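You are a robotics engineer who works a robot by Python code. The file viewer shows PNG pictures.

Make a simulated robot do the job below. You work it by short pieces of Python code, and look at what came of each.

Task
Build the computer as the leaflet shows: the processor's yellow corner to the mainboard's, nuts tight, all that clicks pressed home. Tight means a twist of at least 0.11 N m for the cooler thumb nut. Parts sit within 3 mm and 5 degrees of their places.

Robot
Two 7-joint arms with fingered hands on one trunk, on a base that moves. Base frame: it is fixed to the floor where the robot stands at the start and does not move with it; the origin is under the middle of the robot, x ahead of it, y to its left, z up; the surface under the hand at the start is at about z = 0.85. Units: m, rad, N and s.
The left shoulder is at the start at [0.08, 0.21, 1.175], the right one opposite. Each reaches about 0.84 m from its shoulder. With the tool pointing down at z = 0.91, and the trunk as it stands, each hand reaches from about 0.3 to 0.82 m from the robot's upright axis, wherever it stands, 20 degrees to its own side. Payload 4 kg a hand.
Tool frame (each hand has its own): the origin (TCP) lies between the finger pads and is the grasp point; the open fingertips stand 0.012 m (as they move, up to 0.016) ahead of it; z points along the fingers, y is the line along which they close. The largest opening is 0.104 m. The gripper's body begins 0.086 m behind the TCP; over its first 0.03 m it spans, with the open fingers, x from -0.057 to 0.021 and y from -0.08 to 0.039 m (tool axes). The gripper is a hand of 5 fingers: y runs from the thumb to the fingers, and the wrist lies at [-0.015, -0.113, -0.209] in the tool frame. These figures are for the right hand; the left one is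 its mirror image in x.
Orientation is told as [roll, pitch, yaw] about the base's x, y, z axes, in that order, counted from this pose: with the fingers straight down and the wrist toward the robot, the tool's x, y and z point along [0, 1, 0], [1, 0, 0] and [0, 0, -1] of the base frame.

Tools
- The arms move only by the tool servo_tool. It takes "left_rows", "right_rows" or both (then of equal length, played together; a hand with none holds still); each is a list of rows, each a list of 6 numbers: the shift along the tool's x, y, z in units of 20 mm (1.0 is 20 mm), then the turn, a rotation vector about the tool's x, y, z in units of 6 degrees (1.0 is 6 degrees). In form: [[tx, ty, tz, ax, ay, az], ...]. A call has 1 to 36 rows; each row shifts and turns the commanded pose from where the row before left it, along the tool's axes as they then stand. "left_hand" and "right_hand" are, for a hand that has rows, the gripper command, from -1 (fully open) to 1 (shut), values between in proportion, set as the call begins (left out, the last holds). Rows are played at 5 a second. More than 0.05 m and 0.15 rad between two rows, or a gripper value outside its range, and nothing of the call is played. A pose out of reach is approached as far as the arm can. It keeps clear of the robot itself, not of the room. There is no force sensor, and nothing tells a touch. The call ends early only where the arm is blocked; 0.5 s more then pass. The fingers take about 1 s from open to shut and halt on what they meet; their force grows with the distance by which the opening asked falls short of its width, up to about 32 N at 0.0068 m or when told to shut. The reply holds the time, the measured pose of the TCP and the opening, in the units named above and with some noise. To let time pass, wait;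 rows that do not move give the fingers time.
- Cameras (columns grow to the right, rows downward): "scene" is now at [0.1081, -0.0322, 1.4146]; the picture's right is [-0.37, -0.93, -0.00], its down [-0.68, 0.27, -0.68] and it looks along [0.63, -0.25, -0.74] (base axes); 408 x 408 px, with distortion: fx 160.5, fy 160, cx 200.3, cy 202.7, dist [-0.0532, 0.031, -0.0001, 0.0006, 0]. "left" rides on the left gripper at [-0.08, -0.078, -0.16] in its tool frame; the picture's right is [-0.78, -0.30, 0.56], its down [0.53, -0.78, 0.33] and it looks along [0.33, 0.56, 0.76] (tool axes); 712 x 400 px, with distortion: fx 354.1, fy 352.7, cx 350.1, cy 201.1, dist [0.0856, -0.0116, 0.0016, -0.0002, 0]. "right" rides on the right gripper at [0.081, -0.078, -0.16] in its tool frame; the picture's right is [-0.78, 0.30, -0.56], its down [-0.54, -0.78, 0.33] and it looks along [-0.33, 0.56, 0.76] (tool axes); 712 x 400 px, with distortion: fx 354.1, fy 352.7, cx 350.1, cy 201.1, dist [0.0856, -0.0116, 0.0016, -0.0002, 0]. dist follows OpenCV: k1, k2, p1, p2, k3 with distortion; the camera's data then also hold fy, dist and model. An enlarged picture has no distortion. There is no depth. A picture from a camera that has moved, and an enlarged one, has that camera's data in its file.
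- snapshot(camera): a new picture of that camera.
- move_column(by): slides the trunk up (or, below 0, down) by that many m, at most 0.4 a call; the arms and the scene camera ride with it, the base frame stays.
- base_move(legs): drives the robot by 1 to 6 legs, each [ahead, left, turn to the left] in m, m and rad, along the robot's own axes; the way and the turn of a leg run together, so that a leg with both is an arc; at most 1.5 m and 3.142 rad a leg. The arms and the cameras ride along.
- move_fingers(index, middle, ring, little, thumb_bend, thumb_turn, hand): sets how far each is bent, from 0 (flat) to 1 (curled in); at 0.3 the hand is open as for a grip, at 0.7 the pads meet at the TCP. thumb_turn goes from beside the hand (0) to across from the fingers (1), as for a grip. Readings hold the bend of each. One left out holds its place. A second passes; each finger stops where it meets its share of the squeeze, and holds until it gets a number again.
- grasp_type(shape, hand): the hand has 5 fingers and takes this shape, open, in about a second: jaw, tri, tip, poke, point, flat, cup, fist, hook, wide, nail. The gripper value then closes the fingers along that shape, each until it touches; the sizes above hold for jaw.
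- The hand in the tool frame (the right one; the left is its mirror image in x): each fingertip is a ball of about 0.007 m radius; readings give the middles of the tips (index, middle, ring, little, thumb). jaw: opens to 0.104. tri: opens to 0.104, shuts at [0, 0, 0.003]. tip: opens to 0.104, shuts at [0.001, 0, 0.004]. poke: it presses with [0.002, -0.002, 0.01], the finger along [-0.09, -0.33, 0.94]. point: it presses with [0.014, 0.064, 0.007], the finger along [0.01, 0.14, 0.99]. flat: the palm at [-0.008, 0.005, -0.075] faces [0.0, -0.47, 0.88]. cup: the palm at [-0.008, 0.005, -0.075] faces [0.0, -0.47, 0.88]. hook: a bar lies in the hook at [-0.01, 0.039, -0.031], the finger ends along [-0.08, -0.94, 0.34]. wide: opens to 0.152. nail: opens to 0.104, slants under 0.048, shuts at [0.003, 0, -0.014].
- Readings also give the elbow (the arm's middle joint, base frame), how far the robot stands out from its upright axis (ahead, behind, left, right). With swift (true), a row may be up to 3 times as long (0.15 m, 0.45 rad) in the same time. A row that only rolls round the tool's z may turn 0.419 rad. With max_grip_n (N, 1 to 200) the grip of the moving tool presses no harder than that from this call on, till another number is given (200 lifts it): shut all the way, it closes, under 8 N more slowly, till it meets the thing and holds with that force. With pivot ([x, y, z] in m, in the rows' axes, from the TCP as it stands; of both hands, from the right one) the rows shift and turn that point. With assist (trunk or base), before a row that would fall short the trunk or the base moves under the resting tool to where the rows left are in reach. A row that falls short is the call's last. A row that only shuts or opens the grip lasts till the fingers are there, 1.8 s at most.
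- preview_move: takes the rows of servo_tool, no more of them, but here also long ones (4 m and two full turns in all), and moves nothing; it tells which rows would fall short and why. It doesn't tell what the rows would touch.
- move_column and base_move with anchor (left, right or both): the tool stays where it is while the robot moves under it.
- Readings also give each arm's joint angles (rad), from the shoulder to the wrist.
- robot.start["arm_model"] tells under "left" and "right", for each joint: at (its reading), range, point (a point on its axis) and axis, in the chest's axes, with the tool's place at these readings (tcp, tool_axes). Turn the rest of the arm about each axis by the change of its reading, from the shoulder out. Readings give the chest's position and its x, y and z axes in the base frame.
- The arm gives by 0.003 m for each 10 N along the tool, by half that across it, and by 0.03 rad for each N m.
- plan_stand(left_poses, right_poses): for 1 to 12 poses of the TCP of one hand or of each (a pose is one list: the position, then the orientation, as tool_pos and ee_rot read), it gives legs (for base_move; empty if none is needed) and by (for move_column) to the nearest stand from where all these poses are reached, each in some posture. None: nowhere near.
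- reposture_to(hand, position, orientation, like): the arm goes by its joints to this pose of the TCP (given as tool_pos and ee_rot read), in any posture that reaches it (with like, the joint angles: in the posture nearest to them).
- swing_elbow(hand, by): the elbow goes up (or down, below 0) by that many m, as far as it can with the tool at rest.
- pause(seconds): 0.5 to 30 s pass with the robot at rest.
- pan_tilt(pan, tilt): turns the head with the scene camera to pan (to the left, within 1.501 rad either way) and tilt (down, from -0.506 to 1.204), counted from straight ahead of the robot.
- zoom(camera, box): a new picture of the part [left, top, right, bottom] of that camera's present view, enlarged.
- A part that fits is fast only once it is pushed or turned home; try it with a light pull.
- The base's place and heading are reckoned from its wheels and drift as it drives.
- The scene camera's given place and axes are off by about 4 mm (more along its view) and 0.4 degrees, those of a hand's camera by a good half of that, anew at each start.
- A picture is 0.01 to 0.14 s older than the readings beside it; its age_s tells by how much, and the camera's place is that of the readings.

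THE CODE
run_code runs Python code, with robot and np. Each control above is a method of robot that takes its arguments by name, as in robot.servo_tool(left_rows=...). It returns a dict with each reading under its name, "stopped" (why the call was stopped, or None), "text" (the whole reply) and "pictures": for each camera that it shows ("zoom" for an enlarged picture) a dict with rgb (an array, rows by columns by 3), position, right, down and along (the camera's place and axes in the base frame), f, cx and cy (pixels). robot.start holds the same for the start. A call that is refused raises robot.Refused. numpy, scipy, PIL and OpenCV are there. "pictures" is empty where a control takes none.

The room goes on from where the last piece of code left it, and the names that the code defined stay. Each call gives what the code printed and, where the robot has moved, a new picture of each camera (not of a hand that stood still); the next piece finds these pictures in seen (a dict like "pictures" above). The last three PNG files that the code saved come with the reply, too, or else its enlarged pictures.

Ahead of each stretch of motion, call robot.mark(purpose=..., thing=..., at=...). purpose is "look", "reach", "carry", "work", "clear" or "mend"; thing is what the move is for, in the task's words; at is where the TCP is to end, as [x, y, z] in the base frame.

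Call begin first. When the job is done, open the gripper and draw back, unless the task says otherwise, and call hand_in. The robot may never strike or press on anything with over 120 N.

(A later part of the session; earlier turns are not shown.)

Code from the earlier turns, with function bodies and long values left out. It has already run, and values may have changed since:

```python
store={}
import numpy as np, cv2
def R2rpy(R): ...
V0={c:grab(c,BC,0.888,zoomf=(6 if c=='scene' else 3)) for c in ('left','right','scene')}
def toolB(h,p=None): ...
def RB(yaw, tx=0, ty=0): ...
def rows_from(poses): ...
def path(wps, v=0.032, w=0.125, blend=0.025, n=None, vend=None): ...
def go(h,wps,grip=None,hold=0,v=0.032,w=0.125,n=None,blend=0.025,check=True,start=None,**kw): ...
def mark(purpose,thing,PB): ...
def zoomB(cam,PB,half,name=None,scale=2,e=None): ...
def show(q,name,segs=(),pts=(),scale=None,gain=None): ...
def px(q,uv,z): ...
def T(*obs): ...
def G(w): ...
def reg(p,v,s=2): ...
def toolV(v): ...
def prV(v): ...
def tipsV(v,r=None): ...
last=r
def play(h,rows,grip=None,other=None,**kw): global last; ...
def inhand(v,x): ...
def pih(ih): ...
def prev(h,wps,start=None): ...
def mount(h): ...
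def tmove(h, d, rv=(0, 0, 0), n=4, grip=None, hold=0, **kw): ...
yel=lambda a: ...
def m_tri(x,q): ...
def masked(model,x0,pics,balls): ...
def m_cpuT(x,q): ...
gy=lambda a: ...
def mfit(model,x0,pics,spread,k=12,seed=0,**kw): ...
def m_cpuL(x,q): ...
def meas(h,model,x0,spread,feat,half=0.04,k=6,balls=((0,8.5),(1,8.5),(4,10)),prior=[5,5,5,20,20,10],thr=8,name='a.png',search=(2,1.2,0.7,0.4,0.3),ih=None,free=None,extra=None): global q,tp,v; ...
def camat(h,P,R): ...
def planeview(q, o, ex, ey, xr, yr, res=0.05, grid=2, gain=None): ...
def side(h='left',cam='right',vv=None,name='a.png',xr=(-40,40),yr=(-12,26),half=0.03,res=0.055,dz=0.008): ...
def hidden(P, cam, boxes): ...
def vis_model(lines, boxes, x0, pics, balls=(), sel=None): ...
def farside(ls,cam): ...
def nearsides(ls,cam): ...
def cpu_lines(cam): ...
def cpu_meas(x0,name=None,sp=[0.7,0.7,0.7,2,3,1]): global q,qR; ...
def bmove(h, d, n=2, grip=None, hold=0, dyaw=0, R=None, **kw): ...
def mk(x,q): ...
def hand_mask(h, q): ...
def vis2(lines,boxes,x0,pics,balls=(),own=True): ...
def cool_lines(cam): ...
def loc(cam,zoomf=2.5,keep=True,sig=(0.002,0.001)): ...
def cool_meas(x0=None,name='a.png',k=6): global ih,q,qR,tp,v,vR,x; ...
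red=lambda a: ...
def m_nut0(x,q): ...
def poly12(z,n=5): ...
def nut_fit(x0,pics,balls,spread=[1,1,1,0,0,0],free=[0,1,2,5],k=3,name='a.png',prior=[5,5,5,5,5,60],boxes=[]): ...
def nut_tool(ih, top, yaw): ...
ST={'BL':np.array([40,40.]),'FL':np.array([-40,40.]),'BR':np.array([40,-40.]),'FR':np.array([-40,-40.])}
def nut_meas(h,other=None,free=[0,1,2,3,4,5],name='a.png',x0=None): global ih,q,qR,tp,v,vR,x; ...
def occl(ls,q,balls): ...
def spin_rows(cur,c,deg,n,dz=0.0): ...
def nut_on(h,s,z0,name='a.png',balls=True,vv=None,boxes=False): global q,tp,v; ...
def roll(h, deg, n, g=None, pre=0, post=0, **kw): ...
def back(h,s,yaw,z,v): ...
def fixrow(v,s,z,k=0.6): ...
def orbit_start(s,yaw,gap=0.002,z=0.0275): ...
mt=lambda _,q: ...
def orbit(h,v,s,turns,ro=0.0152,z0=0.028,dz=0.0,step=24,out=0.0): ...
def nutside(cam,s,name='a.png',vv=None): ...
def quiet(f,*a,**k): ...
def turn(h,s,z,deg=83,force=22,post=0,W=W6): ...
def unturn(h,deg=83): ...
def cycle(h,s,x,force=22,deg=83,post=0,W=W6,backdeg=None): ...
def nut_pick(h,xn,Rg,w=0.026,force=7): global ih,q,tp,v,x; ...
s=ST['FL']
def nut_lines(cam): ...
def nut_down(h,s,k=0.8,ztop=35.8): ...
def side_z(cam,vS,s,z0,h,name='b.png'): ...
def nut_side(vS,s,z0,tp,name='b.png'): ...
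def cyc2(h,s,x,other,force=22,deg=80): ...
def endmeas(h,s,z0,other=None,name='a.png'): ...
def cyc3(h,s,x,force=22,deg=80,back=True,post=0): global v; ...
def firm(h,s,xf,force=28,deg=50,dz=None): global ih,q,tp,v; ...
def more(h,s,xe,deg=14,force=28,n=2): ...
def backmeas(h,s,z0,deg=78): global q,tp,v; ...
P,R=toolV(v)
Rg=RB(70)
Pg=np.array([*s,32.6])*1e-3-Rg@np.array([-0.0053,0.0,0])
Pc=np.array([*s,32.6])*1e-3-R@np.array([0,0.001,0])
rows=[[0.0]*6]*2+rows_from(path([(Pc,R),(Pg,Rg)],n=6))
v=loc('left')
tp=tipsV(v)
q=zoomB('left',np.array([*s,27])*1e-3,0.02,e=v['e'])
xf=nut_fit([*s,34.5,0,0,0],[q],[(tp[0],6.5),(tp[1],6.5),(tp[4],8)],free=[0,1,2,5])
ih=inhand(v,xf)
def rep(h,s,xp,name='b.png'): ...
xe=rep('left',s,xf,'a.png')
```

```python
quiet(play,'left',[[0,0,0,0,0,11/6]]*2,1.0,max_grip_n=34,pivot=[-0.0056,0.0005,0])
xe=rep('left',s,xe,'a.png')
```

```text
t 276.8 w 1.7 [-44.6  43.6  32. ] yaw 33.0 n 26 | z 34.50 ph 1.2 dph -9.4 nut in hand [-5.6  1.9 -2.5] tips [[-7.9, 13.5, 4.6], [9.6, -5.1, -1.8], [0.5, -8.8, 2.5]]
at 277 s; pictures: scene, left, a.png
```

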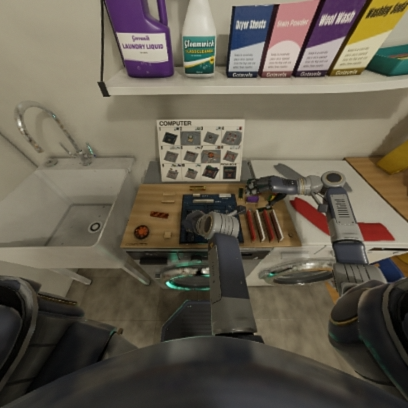

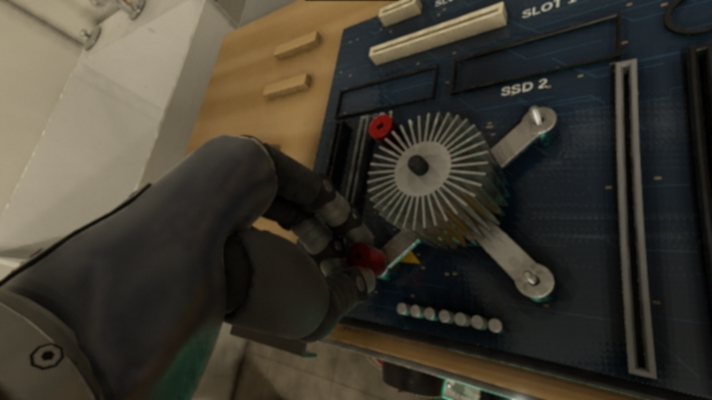

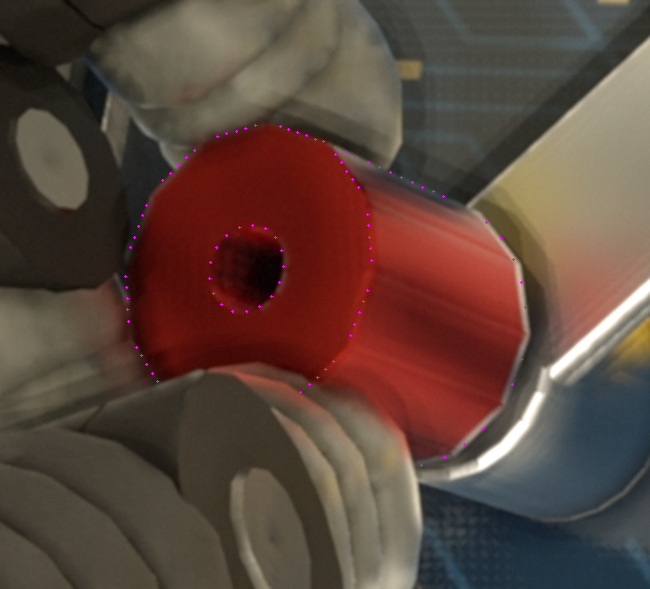

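```python
quiet(play,'left',[[0,0,0,0,0,9/6]]*2,1.0,max_grip_n=34,pivot=[-0.0056,0.0005,0])
xe=rep('left',s,xe,'a.png')
def posemeas(h,n=3):
    o=[]
    for i in range(n):
        vv=quiet(loc,h,keep=False,sig=(0.006,0.003)); P,R=toolV(vv); o.append(np.r_[P*1e3,np.degrees(R2rpy(R)),vv['n']])
    o=np.array(o); print(np.round(o,3)); return o
o1=posemeas('left')
```

```text
t 277.7 w 0.8 [-43.2  45.5  32.4] yaw 15.1 n 27 | z 34.52 ph 18.3 dph -12.9 nut in hand [-6.1  1.7 -2.1] tips [[-7.9, 13.5, 4.6], [10.6, -7.8, -2.2], [-1.1, -8.6, 1.3]]
[[-43.168  45.478  32.382  -0.4    -0.365  15.091  27.   ]
 [-43.172  45.475  32.39   -0.399  -0.364  15.092  27.   ]
 [-43.171  45.478  32.388  -0.401  -0.364  15.091  27.   ]]
at 278 s; pictures: scene, left, a.png
```

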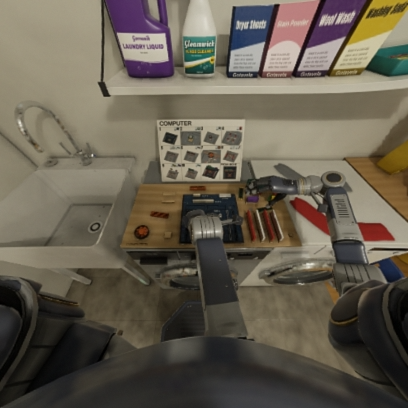

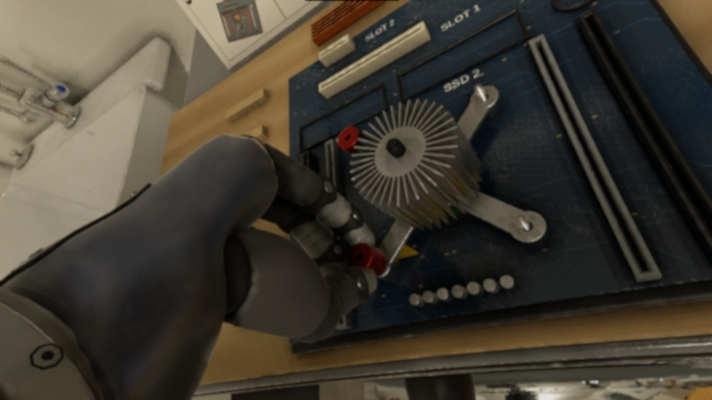

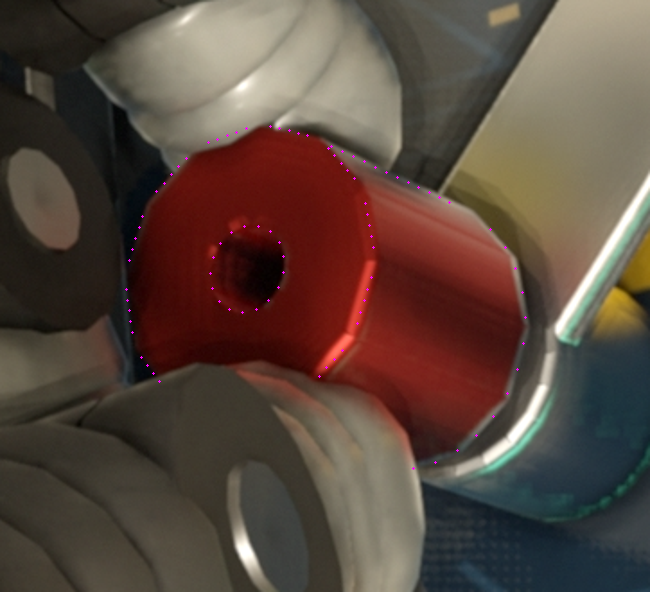

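```python
quiet(play,'left',[[0.0]*6]*2,G(0.0215))
o2=posemeas('left'); d=o2.mean(0)-o1.mean(0); R=RB(15.1)
print('shift tool mm',np.round(d[:3]@R,2),'rot deg',d[3:6])
xe=rep('left',s,xe,'a.png')
```

```text
[[-41.004  45.33   31.931  -0.211  -0.221  14.843  26.   ]
 [-41.006  45.332  31.941  -0.21   -0.218  14.842  27.   ]
 [-41.002  45.332  31.928  -0.211  -0.221  14.843  27.   ]]
shift tool mm [-0.7   2.05  0.45] rot deg [ 0.1893  0.1446 -0.2492]
t 279.3 w 21.7 [-41.   45.3  31.9] yaw 14.8 n 27 | z 34.64 ph 18.6 dph 0.3 nut in hand [-5.4 -0.4 -2.7] tips [[-9.4, 17.9, 3.4], [9.7, 17.4, 4.5], [0.2, -18.7, 2.9]]
at 279 s; pictures: scene, left, a.png
```

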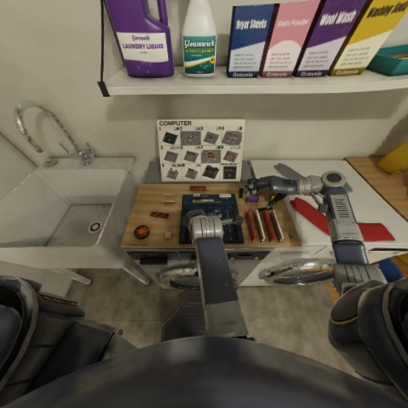

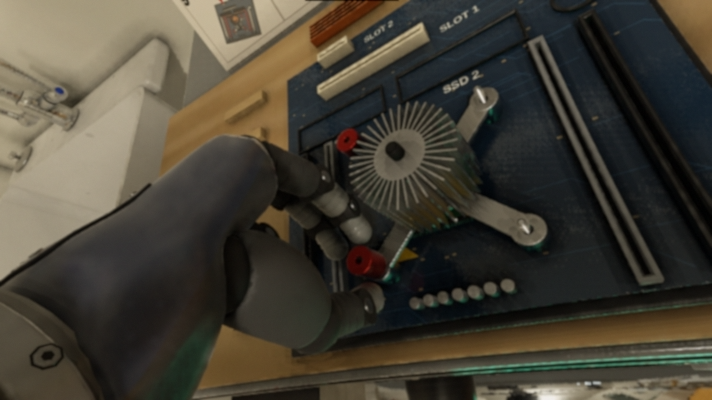

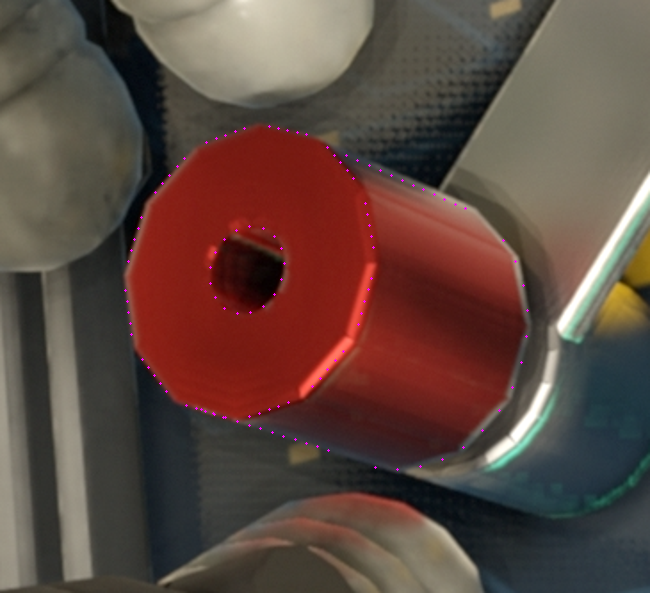

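```python
v=loc('left'); s=ST['BL']; print(s)
Rg=RB(-14); Pg=np.array([*s,32.6])*1e-3-Rg@np.array([-0.0056,0.0,0])
P,R=toolV(v)
mark('reach','cooler thumb nut',Pg)
go('left',[(P+[0,0.002,0.028],R),(np.array([0.0,0.056,0.066]),0),(Pg+[0,0,0.028],Rg),(Pg+[0,0,0.017],Rg)],start=(P,R),blend=0.012,v=0.02)
v=loc('left'); prV(v); tp=tipsV(v); q=zoomB('left',np.array([*s,27])*1e-3,0.02,e=v['e'])
xf=nut_fit([*s,34.5,0,0,0],[q],[(tp[0],6.5),(tp[1],6.5),(tp[4],8)],free=[0,1,2,5]); ih=inhand(v,xf); pih(ih)
```

```text
left pads 26 rms 0.65 e [ 2.53  1.7   4.97 -2.02 -0.44  1.3 ]
[40. 40.]
t 281.4 stopped None left w 0.0217 q [-1.415, 1.272, 1.656, 1.784, -0.843, -1.049, -0.735] elbowB [-0.341 -0.039  0.262]
left B mm [40.51 44.33 47.83] rpy [ -0.23   0.39 -13.76]
left pads 29 rms 1.26 e [ 4.83  1.84  5.2  -2.3   0.91 -1.45]
left by pads: B mm [40.75 45.52 50.  ] rpy [ -0.23   0.33 -14.17]
nut [ 39.93  39.94  34.6    0.     0.   -13.19] sd [0.09 0.05 0.17 0.49] inl 104
in hand mm [-5.55  0.65 15.42] rot [ 0.22 -0.33  0.98]
at 281 s; pictures: scene, left, a.png
```

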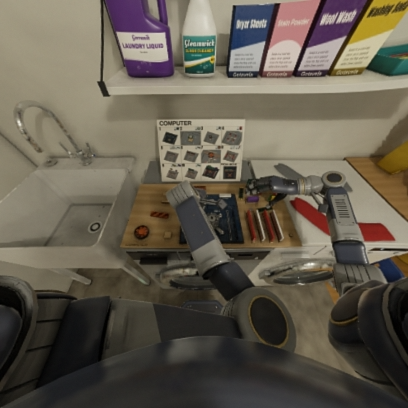

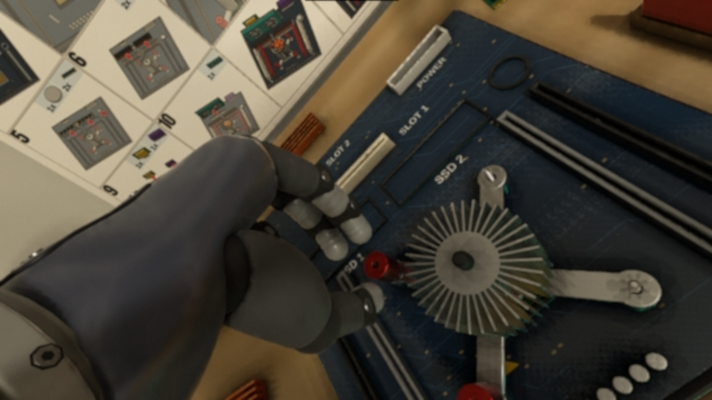

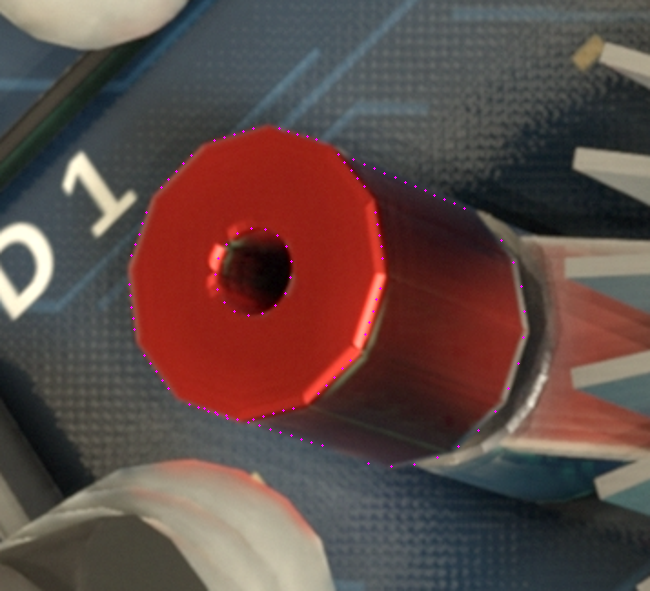

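```python
mark('work','cooler thumb nut',Pg)
tmove('left',[0,0.3,17.4],n=3)
quiet(play,'left',[[0.0]*6]*3+[[0,0,0,0,0,9/6]]*3,1.0,max_grip_n=34,pivot=[-0.0056,0.0005,0])
xe=rep('left',s,xf,'a.png')
quiet(play,'left',[[0,0,0,0,0,9/6]]*3,1.0,max_grip_n=34,pivot=[-0.0056,0.0005,0])
xe=rep('left',s,xe,'b.png')
```

```text
t 282.3 stopped None left w 0.0217 q [-1.422, 1.232, 1.688, 1.768, -0.796, -1.019, -0.733] elbowB [-0.343 -0.036  0.249]
left B mm [39.44 44.06 32.11] rpy [ -0.39   0.24 -13.72]
t 284.9 w 1.5 [40.8 46.5 31.8] yaw -39.2 n 23 | z 34.33 ph 4.3 dph -12.6 nut in hand [-5.5  3.5 -2.6] tips [[-7.1, 14.1, 5.6], [9.5, -8.4, -4.5], [-1.1, -7.6, 1.7]]
t 286.0 w 0.8 [51.5 43.4 31.6] yaw -67.4 n 19 | z 34.29 ph 20.1 dph -14.1 nut in hand [-11.9  -1.2  -2.7] tips [[-9.8, 9.2, 4.1], [9.5, -8.4, -4.5], [1.3, 1.6, -1.5]]
at 286 s; pictures: scene, left, a.png, b.png
```

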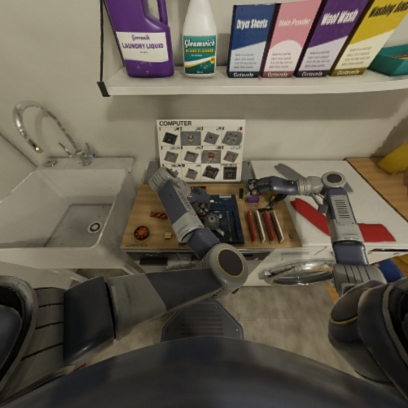

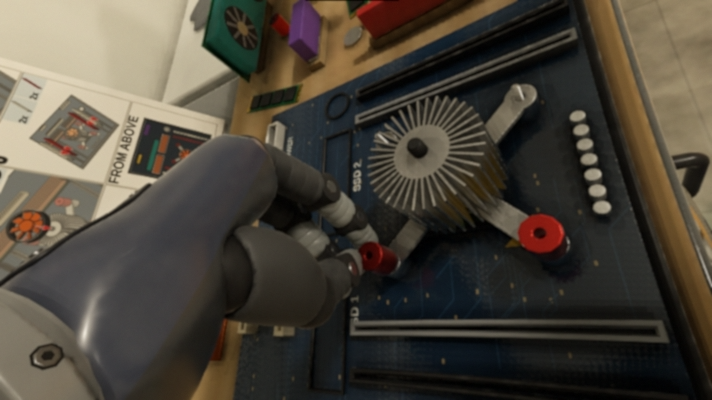

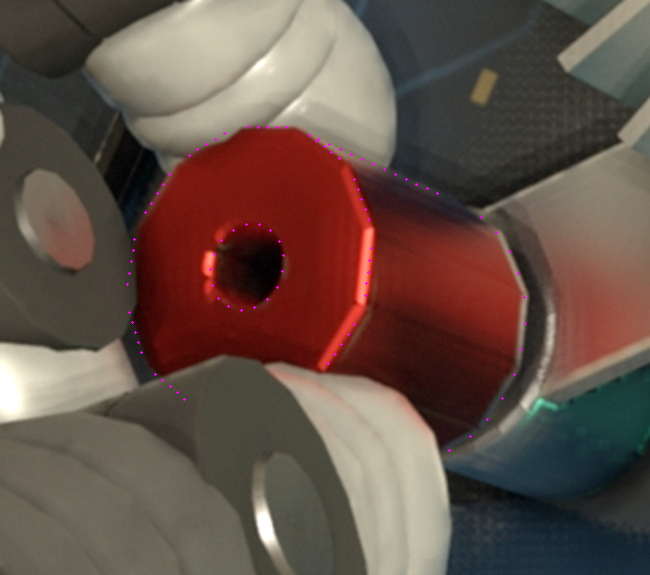

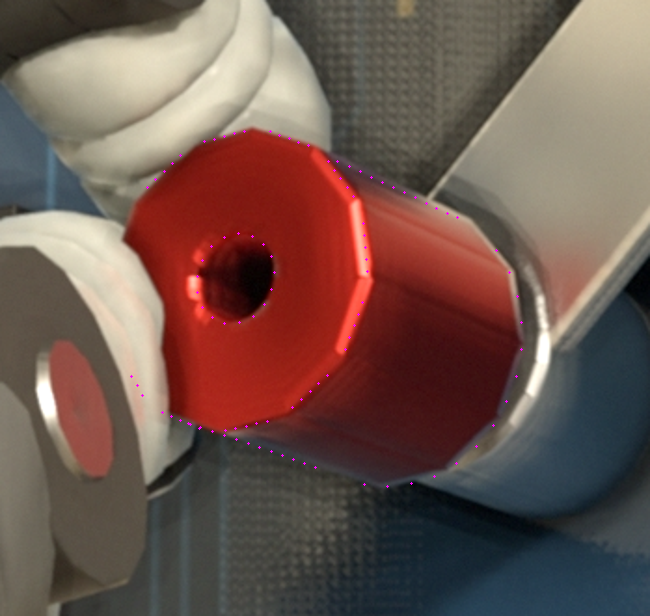

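```python
mark('clear','cooler thumb nut',np.array([50,50,70])*1e-3)
o1=posemeas('left',1)
quiet(play,'left',[[0.19,0.045,0,0,0,0],[0.19,0.045,0,0,0,0]])
o2=posemeas('left',1); xe2=rep('left',s,xe,'a.png')
```

```text
[[ 51.468  43.424  31.644   0.253  -0.342 -67.443  18.   ]]
[[ 52.612  41.174  31.432  -0.106  -0.019 -68.204  17.   ]]
t 286.9 w 0.0 [52.6 41.2 31.4] yaw -68.2 n 18 | z 34.30 ph 22.2 dph 2.0 nut in hand [-12.1  -3.6  -2.8] tips [[-7.3, 7.9, 3.1], [10.1, -6.7, -2.8], [-0.8, 12.2, -5.4]]
at 287 s; pictures: scene, a.png
```

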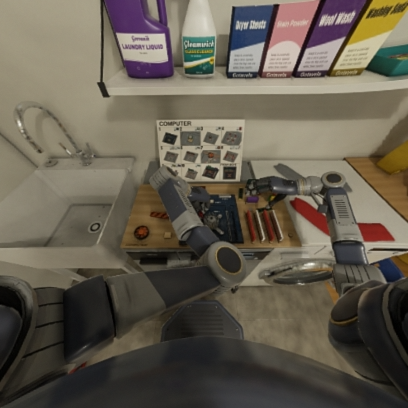

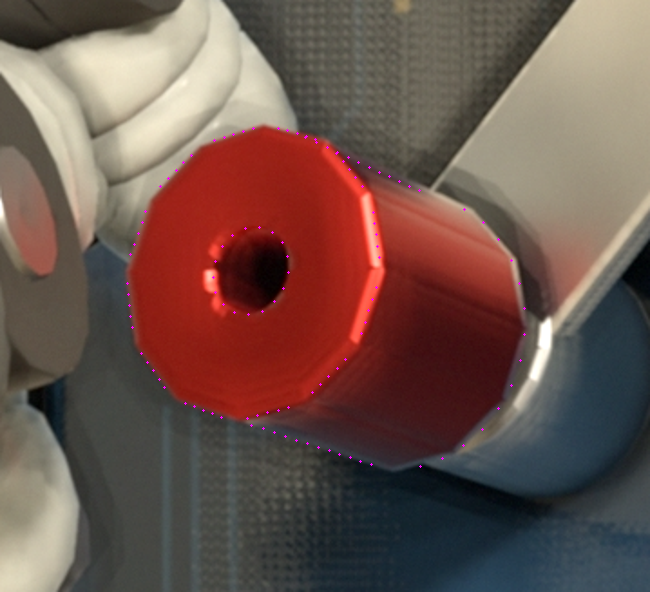

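```python
def cyl_hidden(c,P,r=29,h=55):
    t=np.linspace(0,1,200)[:,None]; L=P+(c-P)*t
    return bool(((np.hypot(L[:,0],L[:,1])<r)&(L[:,2]<h)).any())
Rm,tm=mount('left')
for Pp,yw,tx in [((59,184,93),-80,-35),((0,184,93),-80,-35),((40,170,100),-60,-30),((20,150,110),-60,-25),((-10,150,100),-50,-30),((100,170,100),-100,-30)]:
    R=RB(yw,tx); c=np.array(Pp)+R@tm*1e3; Rc=R@Rm
    o=[]
    for P in [(40,-40,22),(-40,-40,22),(40,-40,40),(-40,-40,40),(87,-26,0),(88,-97,0),(87,70,0)]:
        w=(np.array(P)-c)@Rc; o.append((cyl_hidden(c,np.array(P,float)),int(350+354*w[0]/w[2]),int(201+353*w[1]/w[2]),int(np.linalg.norm(w))))
    print(Pp,yw,tx,'cam',c.round(),o)
```

```text
(59, 184, 93) -80 -35 cam [-47. 323. 179.] [(False, 449, 163, 405), (False, 521, 123, 395), (False, 440, 151, 398), (False, 512, 108, 389), (False, 423, 203, 414), (False, 425, 175, 476), (False, 419, 259, 338)]
(0, 184, 93) -80 -35 cam [-106.  323.  179.] [(True, 405, 188, 422), (False, 467, 153, 401), (True, 396, 177, 415), (False, 458, 140, 394), (False, 383, 225, 437), (False, 389, 195, 496), (False, 370, 281, 365)]
(40, 170, 100) -60 -30 cam [-103.  258.  200.] [(True, 492, 139, 375), (False, 586, 106, 352), (False, 483, 125, 366), (False, 578, 88, 343), (False, 458, 177, 395), (False, 471, 137, 449), (False, 433, 247, 333)]
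(20, 150, 110) -60 -25 cam [-119.  230.  222.] [(True, 464, 151, 371), (False, 552, 124, 344), (False, 455, 138, 361), (False, 544, 108, 334), (False, 432, 186, 396), (False, 445, 143, 445), (False, 408, 261, 342)]
(-10, 150, 100) -50 -30 cam [-167.  211.  200.] [(True, 474, 153, 370), (False, 560, 134, 332), (True, 464, 140, 362), (False, 551, 117, 323), (False, 442, 185, 400), (True, 465, 142, 446), (False, 402, 255, 352)]
(100, 170, 100) -100 -30 cam [ 46. 329. 200.] [(False, 416, 171, 409), (False, 474, 125, 418), (False, 407, 159, 402), (False, 466, 112, 411), (False, 397, 214, 409), (False, 384, 191, 472), (False, 422, 261, 329)]
at 287 s; pictures: none, as the robot has not moved
```

```python
vL=loc('left',keep=False)
store['L_n3']=zoomB('left',np.array([170,-230,0])*1e-3,0.06,e=vL['e'],name='a.png')
vS=loc('scene',keep=False)
store['S_n3']=zoomB('scene',np.array([170,-260,0])*1e-3,0.08,e=vS['e'],name='b.png',scale=3)
print(store.keys())
q=reg(store['r1'],V0['right'],2.5); show(q,'c.png')
```

```text
left pads 18 rms 0.98 e [ 6.19  2.16  6.85 -1.56  1.75 -0.2 ]
scene pads 14 rms 0.51 e [ 1.59  0.44  8.57 -0.79 -0.87  0.67]
dict_keys(['s_board', 's_right', 's_left', 'l1', 'l2', 'r1', 'r2', 'r3', 's_all', 's_shelf', 's_floor', 'l3', 'l4', 'leaf1', 'leaf2', 'leaf3', 'L_n3', 'S_n3'])
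at 287 s; pictures: a.png, b.png, c.png
```

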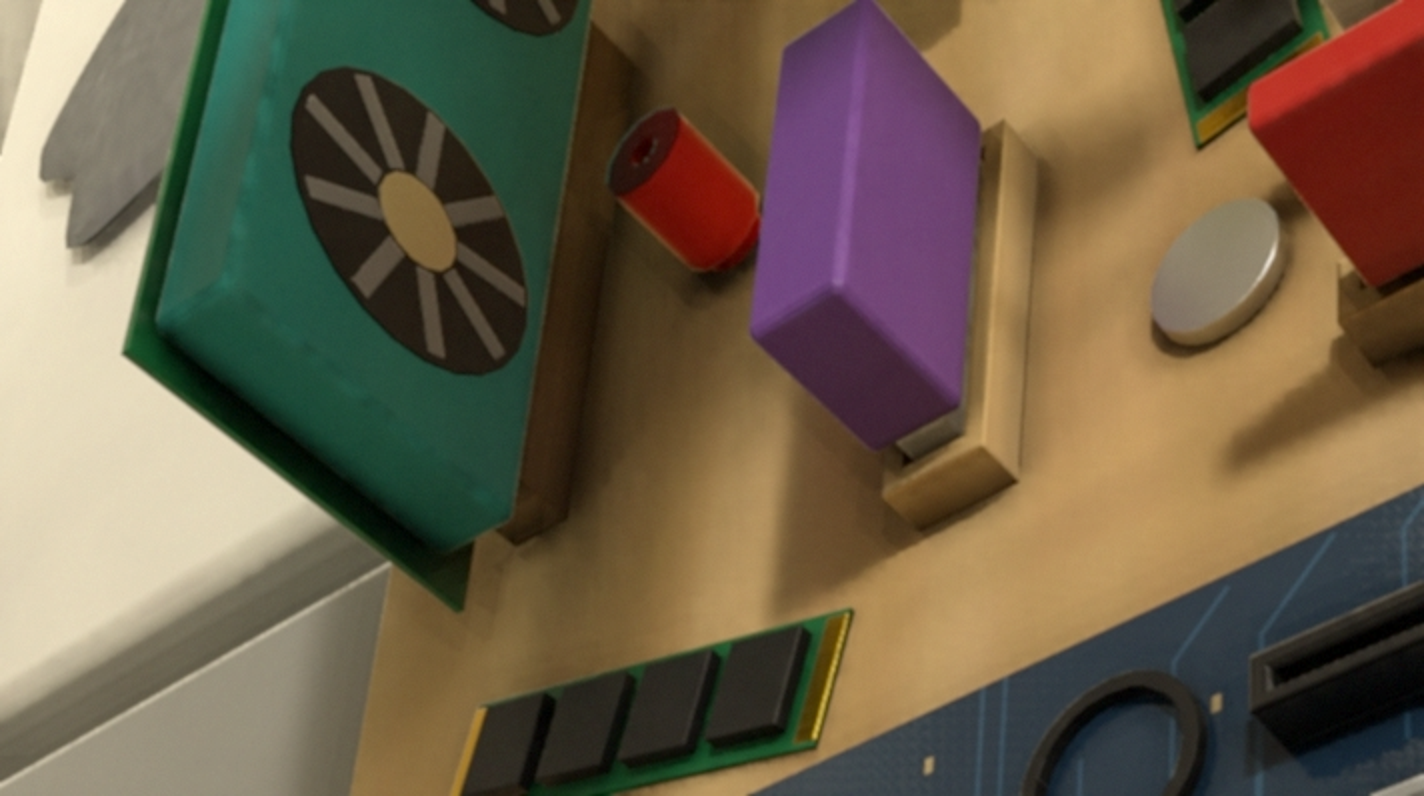

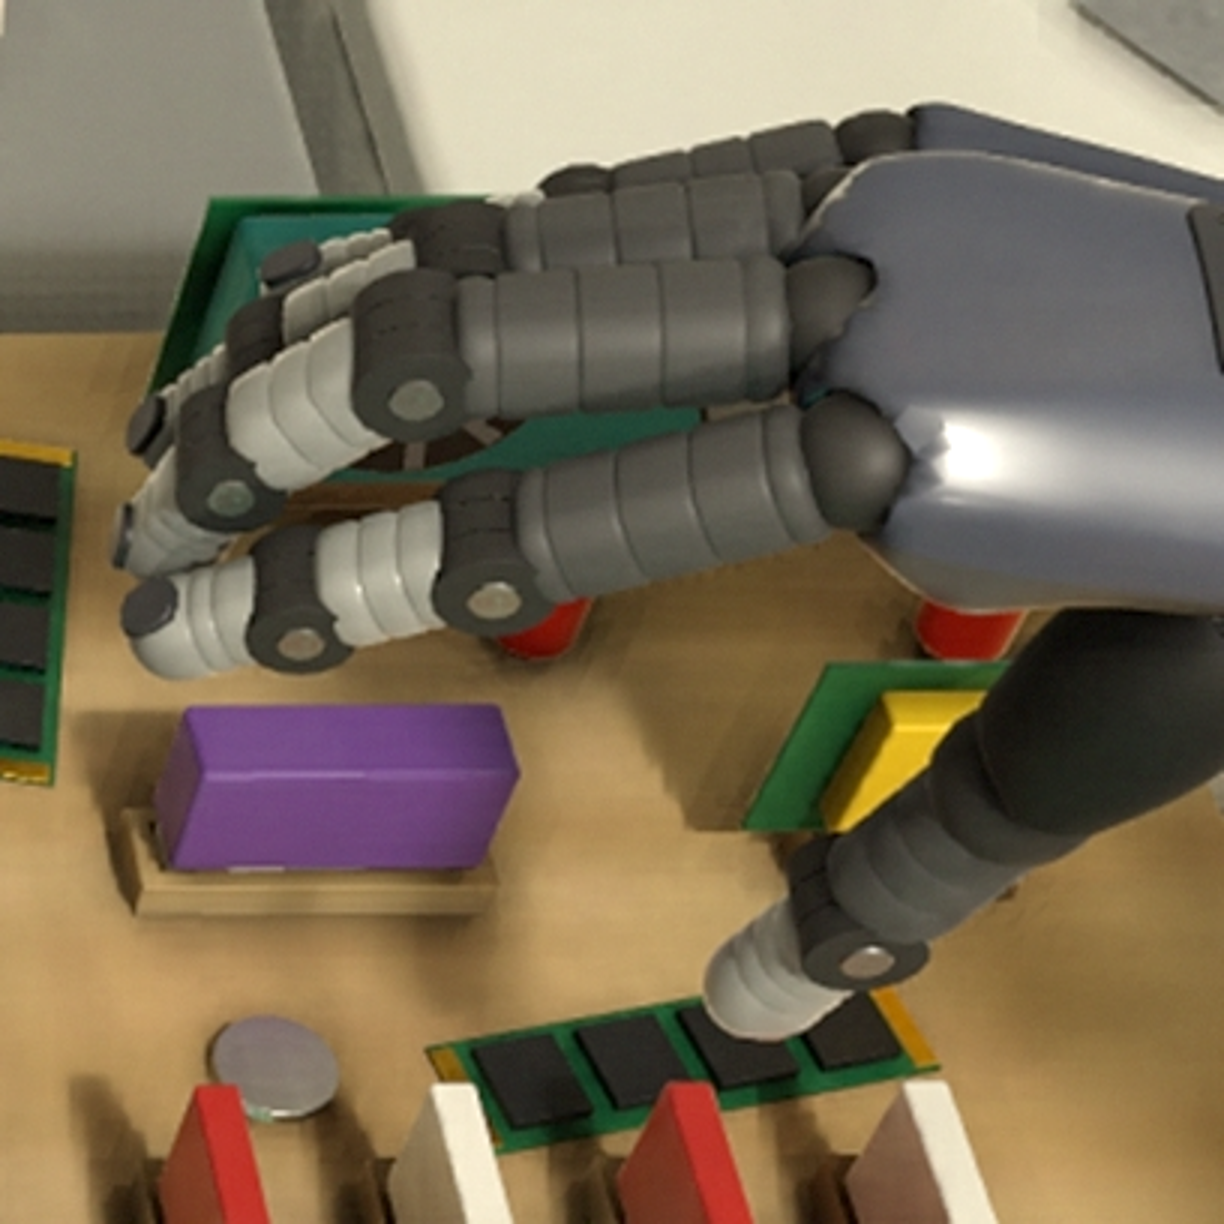

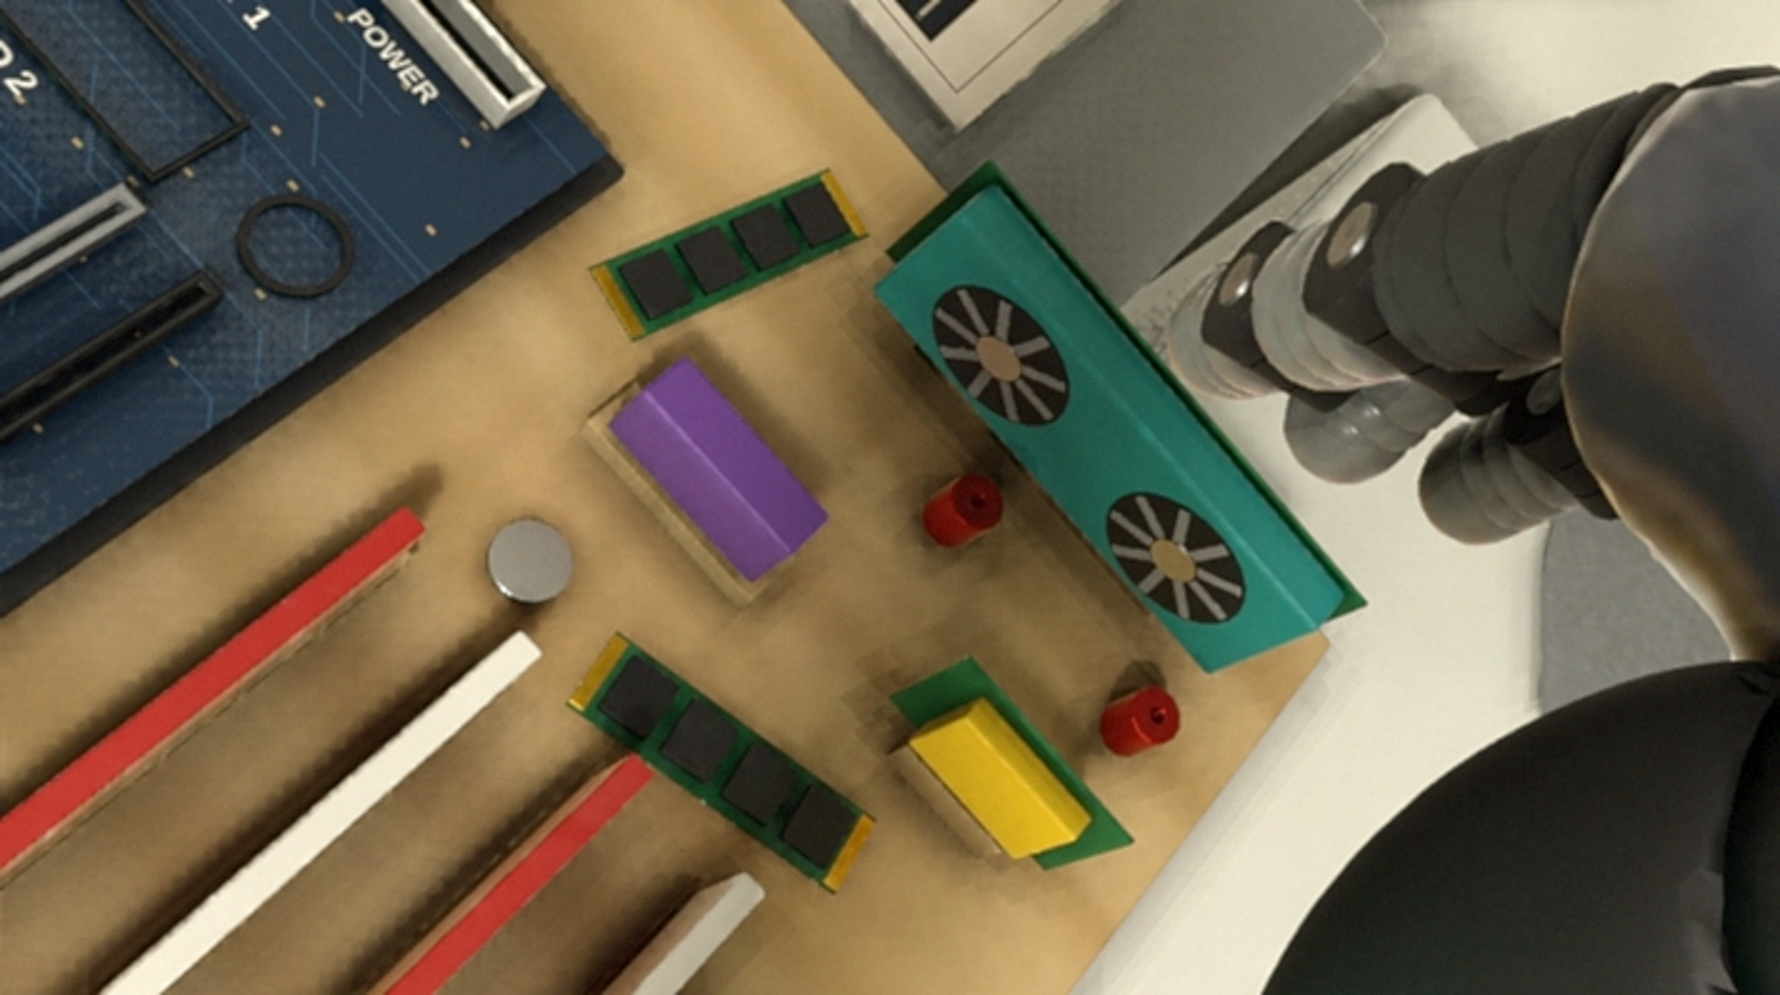

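```python
L=store['L_n3']; S=store['S_n3']; r1=reg(store['r1'],V0['right'],2.5)
for nm,obs in [('N3',[(L,(645,152)),(r1,(980,496))]),
 ('gpu pcb TL',[(L,(124,353)),(r1,(990,161)),(S,(211,198))]),
 ('gpu front TL',[(L,(243,270)),(r1,(965,213))]),
 ('gpu front BL',[(L,(510,525)),(r1,(875,289))]),
 ('gpu pcb BL',[(L,(461,612)),(r1,(886,252))]),
 ('plug top front left',[(L,(838,288)),(r1,(650,392)),(S,(203,776))]),
 ('plug top back left',[(L,(752,333)),(r1,(686,358)),(S,(187,707))]),
 ('plug top back right',[(L,(785,48)),(r1,(829,517)),(S,(499,706))]),
 ('plug bot front left',[(L,(963,407)),(r1,(608,426)),(S,(175,868))]),
 ('card TL',[(r1,(972,657)),(S,(828,663))]),
 ('card BL',[(r1,(890,698)),(S,(744,828))]),
 ('ssdB c',[(r1,(619,633)),(S,(427,1047)),(L,(1198,150))]),
 ('bat',[(r1,(530,559)),(S,(275,1062)),(L,(1215,265))]),
 ]:
    print(nm,*T(*obs))
print('N4',px(r1,(1156,712),0.004)*1e3,'N3',px(r1,(980,496),0.004)*1e3)
print('gpu pcb TR',px(r1,(1366,603),0.056)*1e3,'front TR',px(r1,(1313,628),0.052)*1e3,'card TR',px(r1,(1134,841),0.03)*1e3)
```

```text
N3 [ 182.88 -249.99    4.82] [1.19 1.19]
gpu pcb TL [ 217.86 -185.78   56.22] [0.14 0.23 0.33]
gpu front TL [ 200.64 -192.01   53.72] [1.92 1.92]
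gpu front BL [ 204.51 -191.21    1.8 ] [0.24 0.24]
gpu pcb BL [ 219.15 -185.46   -2.94] [0.04 0.04]
plug top front left [ 123.85 -175.26   18.47] [0.31 0.47 0.53]
plug top back left [ 136.96 -174.58   19.74] [0.03 0.08 0.1 ]
plug top back right [ 136.82 -225.4    19.53] [0.12 0.37 0.31]
plug bot front left [ 122.55 -174.78   -4.48] [0.2  0.19 0.3 ]
card TL [ 130.51 -271.41   36.33] [0.34 0.34]
card BL [ 129.82 -270.88   -4.66] [0.24 0.24]
ssdB c [  93.83 -213.58  -16.07] [0.25 0.36 0.21]
bat [  88.55 -186.69  -12.69] [0.12 0.31 0.26]
N4 [ 181.5377 -324.3207    4.    ] N3 [ 184.8203 -249.8383    4.    ]
gpu pcb TR [ 218.014  -334.4911   56.    ] front TR [ 202.39   -328.5433   52.    ] card TR [ 134.2589 -332.8868   30.    ]
at 287 s; pictures: none, as the robot has not moved
```

```python
PL=np.array([0.080,0.170,0.100]); RL=RB(-88,-30)
mark('clear','cooler thumb nut',PL)
quiet(play,'left',[[0.2,0.12,-0.15,0,0,0],[0.08,0.04,-0.4,0,0,0]])
P,R=toolB('left')
go('left',[(P+[0.002,0.004,0.025],R),(PL,RL)],grip=G(0.04),blend=0.02)
vL=loc('left')
for nm,ss in (('a',ST['BL']),('b',ST['FL'])):
    qq=zoomB('left',np.array([*ss,27])*1e-3,0.02,e=vL['e']); xx=nut_fit([*ss,34.5,0,0,0],[qq],[],spread=[0,0,0.5,0,0,0],free=[2,5],name=nm+'.png')
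for yw,ty in [(105,20),(105,-20),(-96,0)]:
    R=RB(yw,0,ty); print(yw,ty,'z axis',R[:,2].round(2),prev('right',[(np.array([0.184,-0.25,0.002]),R)])[:400])
```

```text
t 289.8 stopped None left w 0.0156 q [-0.229, 1.595, 2.086, 1.15, -1.051, -2.014, -2.4] elbowB [-0.078  0.161  0.366]
left B mm [ 81.76 169.47 100.35] rpy [  0.16 -29.79 -88.19]
left pads 23 rms 1.03 e [ 6.2   5.43  4.94 -2.85  3.09 -0.02]
nut [40.   40.   34.46  0.    0.   23.09] sd [0.01 1.09] inl 87
nut [-40.    40.    34.58   0.     0.    19.28] sd [0.01 0.76] inl 84
105 20 z axis [-0.33 -0.09 -0.94] right hand would fall short: row 1 (row 1: joint 4 at its end (1 is at the shoulder); short by 0.078 m and 0.401 rad; no clear posture reaches the last pose from here; it does with the base 0.2 m ahead and 0.0 to the left; with assist the robot looks for a place from which the rows are in reach)
105 -20 z axis [ 0.33  0.09 -0.94] every row is in reach
-96 0 z axis [ 0.  0. -1.] every row is in reach
at 294 s; pictures: scene, left, a.png, b.png
```

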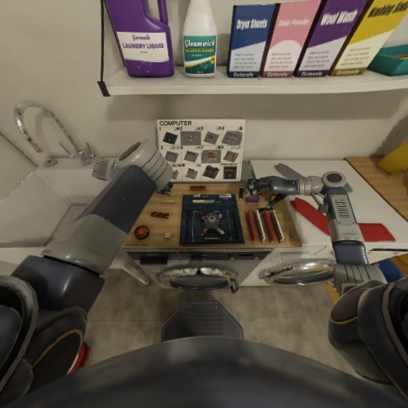

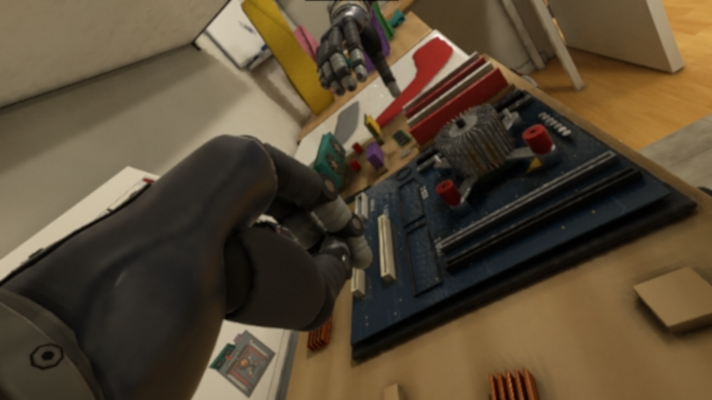

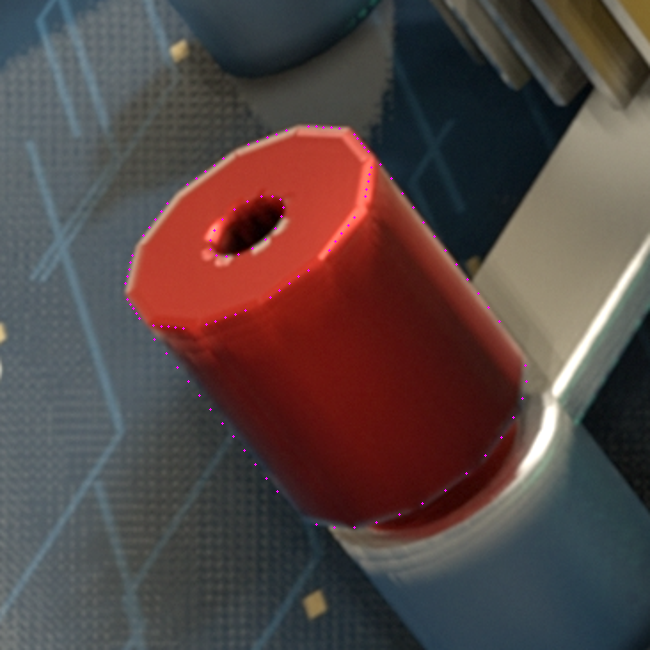

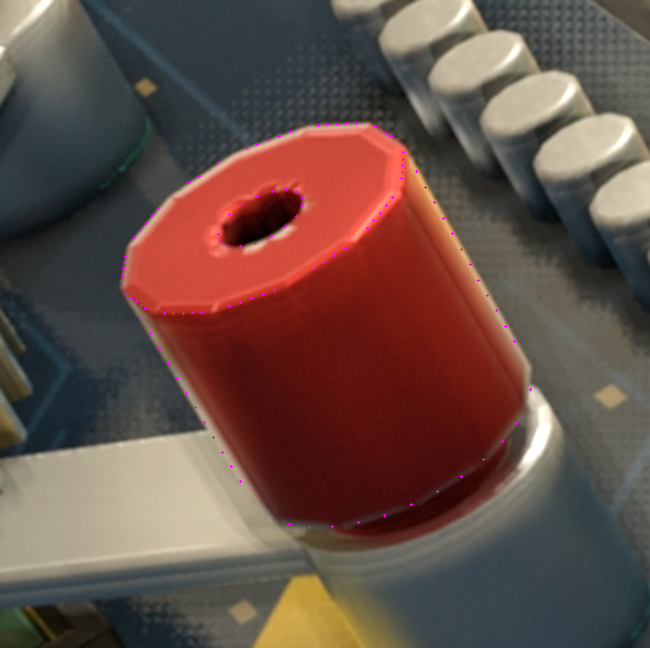

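```python
print(last['left_fingertips'],last['left_bend'],last['left_gripper_width'])
vS=loc('scene',keep=False); P,R=toolV(vL)
qa=zoomB('scene',P+R@[0,0,-0.03],0.06,e=vS['e'],name='a.png',scale=2)
qb=zoomB('left',P+R@[0,0,-0.01],0.035,e=vL['e'],name='b.png',scale=1.5)
vR=loc('right',keep=False)
qc=zoomB('right',P+R@[0,0,-0.03],0.06,e=vR['e'],name='c.png',scale=2)
```

```text
[[-0.0078, -0.0003, -0.0043], [0.0105, -0.0031, -0.0089], [0.0244, -0.006, -0.0549], [0.0363, -0.0087, -0.0614], [0.0005, 0.012, -0.0098]] [0.74, 0.76, 0.95, 0.96, 0.81, 1.0] 0.0156
scene pads 44 rms 0.36 e [ 0.66  3.9   7.33 -3.39 -1.47  1.74]
right pads 15 rms 1.89 e [-4.09  6.29  4.01  0.11 -1.95  0.55]
at 299 s; pictures: a.png, b.png, c.png
```

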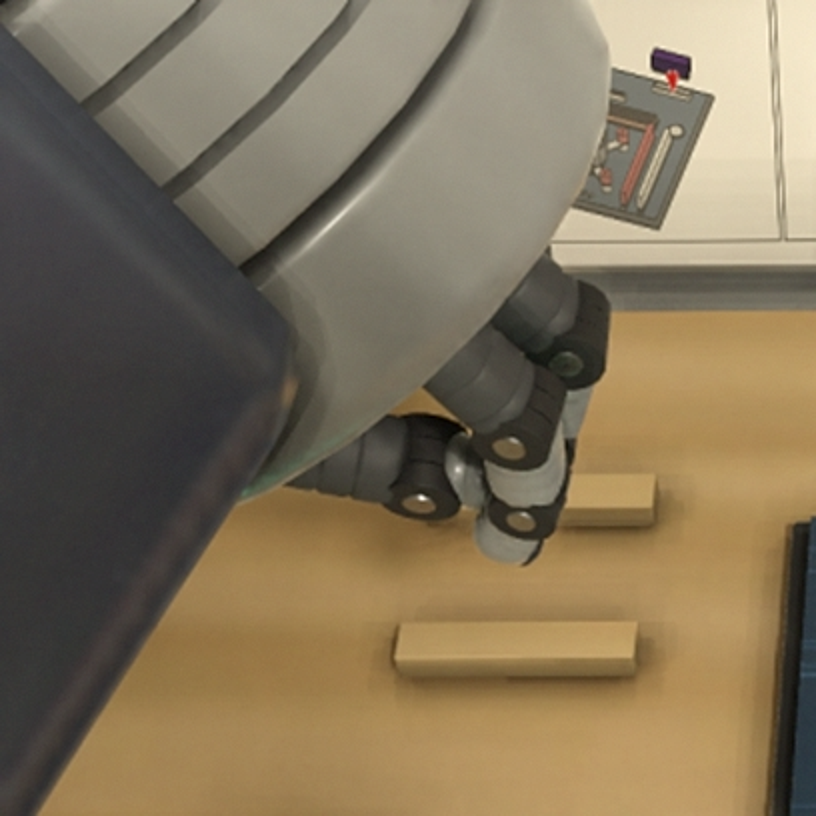

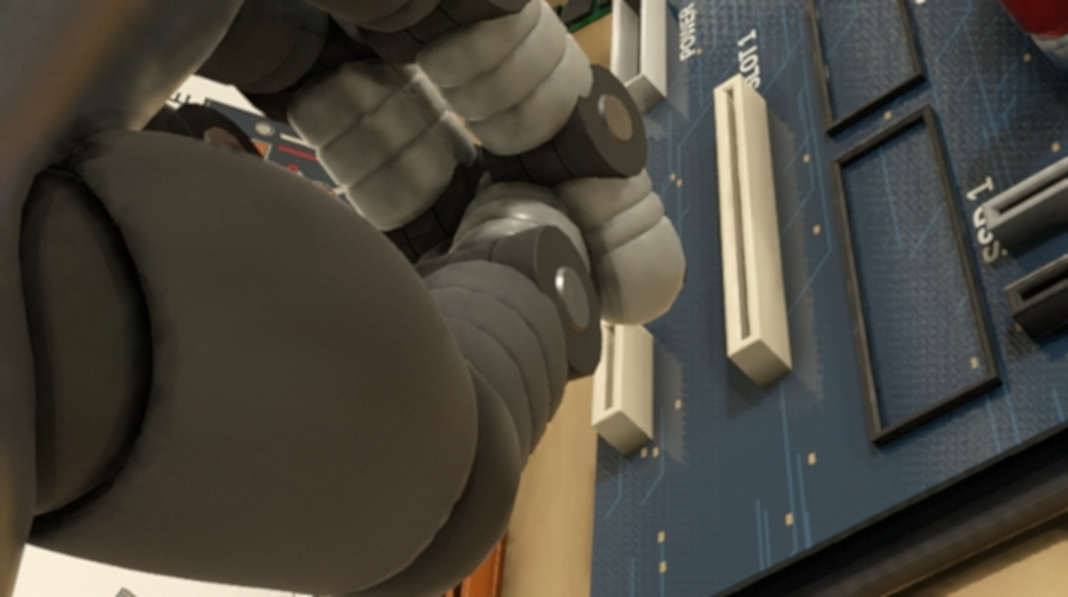

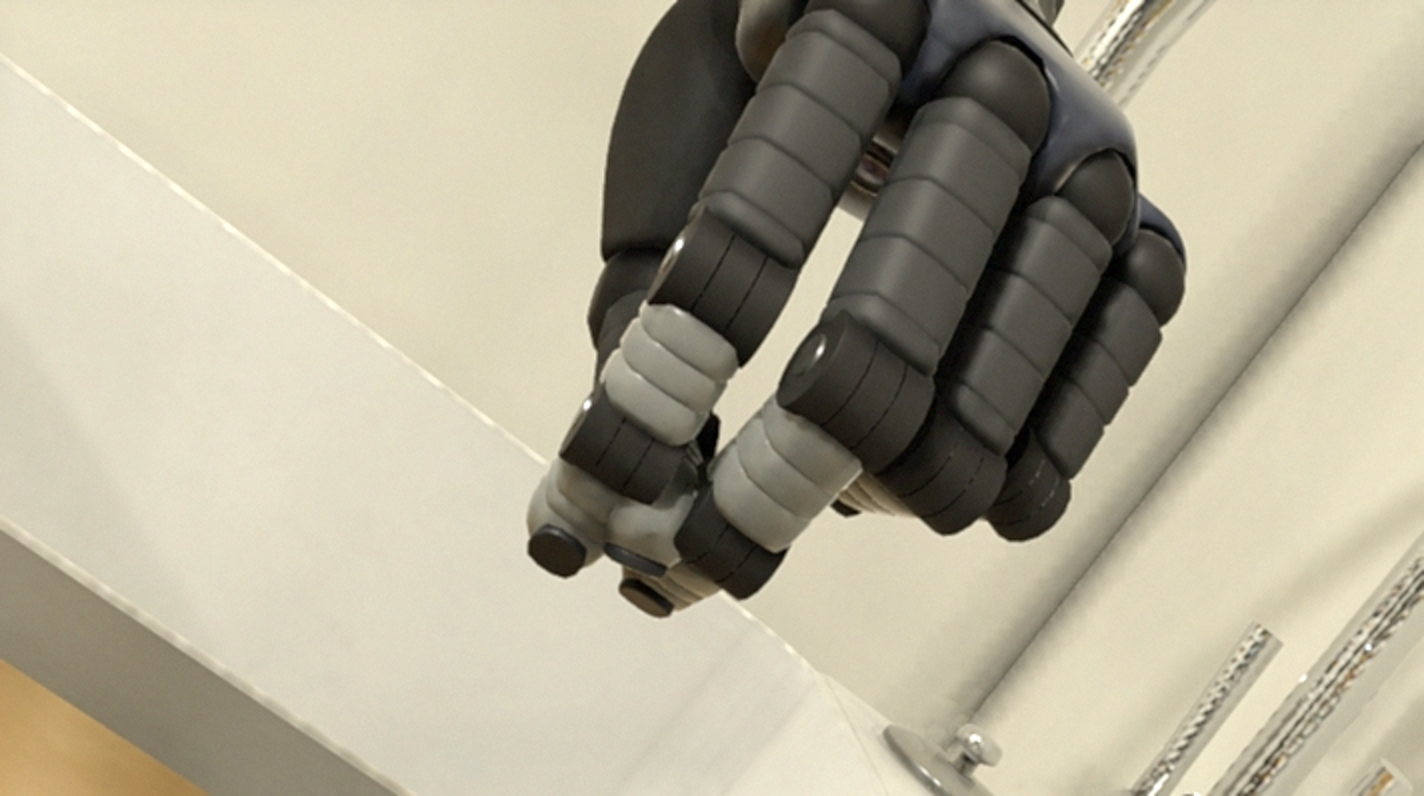

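```python
mark('mend','left hand',PL)
r=robot.grasp_type(shape='jaw',hand='left'); last=r; print(r['t'],r['left_fingertips'],r['left_bend'],r['left_gripper_width'])
mark('reach','cooler thumb nut',[0.184,-0.25,0.002])
r=robot.grasp_type(shape='tri',hand='right'); last=r; print(r['t'],r['right_fingertips'],r['right_bend'],r['right_gripper_width'], r['left_fingertips'])
```

```text
299.8 [[-0.0055, 0.0568, 0.0024], [0.0108, 0.0567, 0.0039], [0.0286, 0.0515, 0.0026], [0.0434, 0.0472, -0.015], [0.0002, -0.0583, 0.0018]] [0.32, 0.31, 0.36, 0.41, 0.3, 0.97] 0.101
300.7 [[0.0075, 0.0584, 0.0034], [-0.0092, 0.0589, 0.0042], [-0.0233, -0.0077, -0.0526], [-0.0372, -0.0099, -0.0571], [0.0002, -0.0591, 0.0017]] [0.31, 0.3, 0.94, 0.93, 0.3, 0.97] 0.1021 [[-0.0064, 0.0595, 0.0019], [0.0111, 0.0585, 0.0038], [0.028, 0.0602, -0.0001], [0.0426, 0.0573, -0.0192], [-0.0003, -0.0585, 0.0013]]
at 301 s; pictures: scene, left
```

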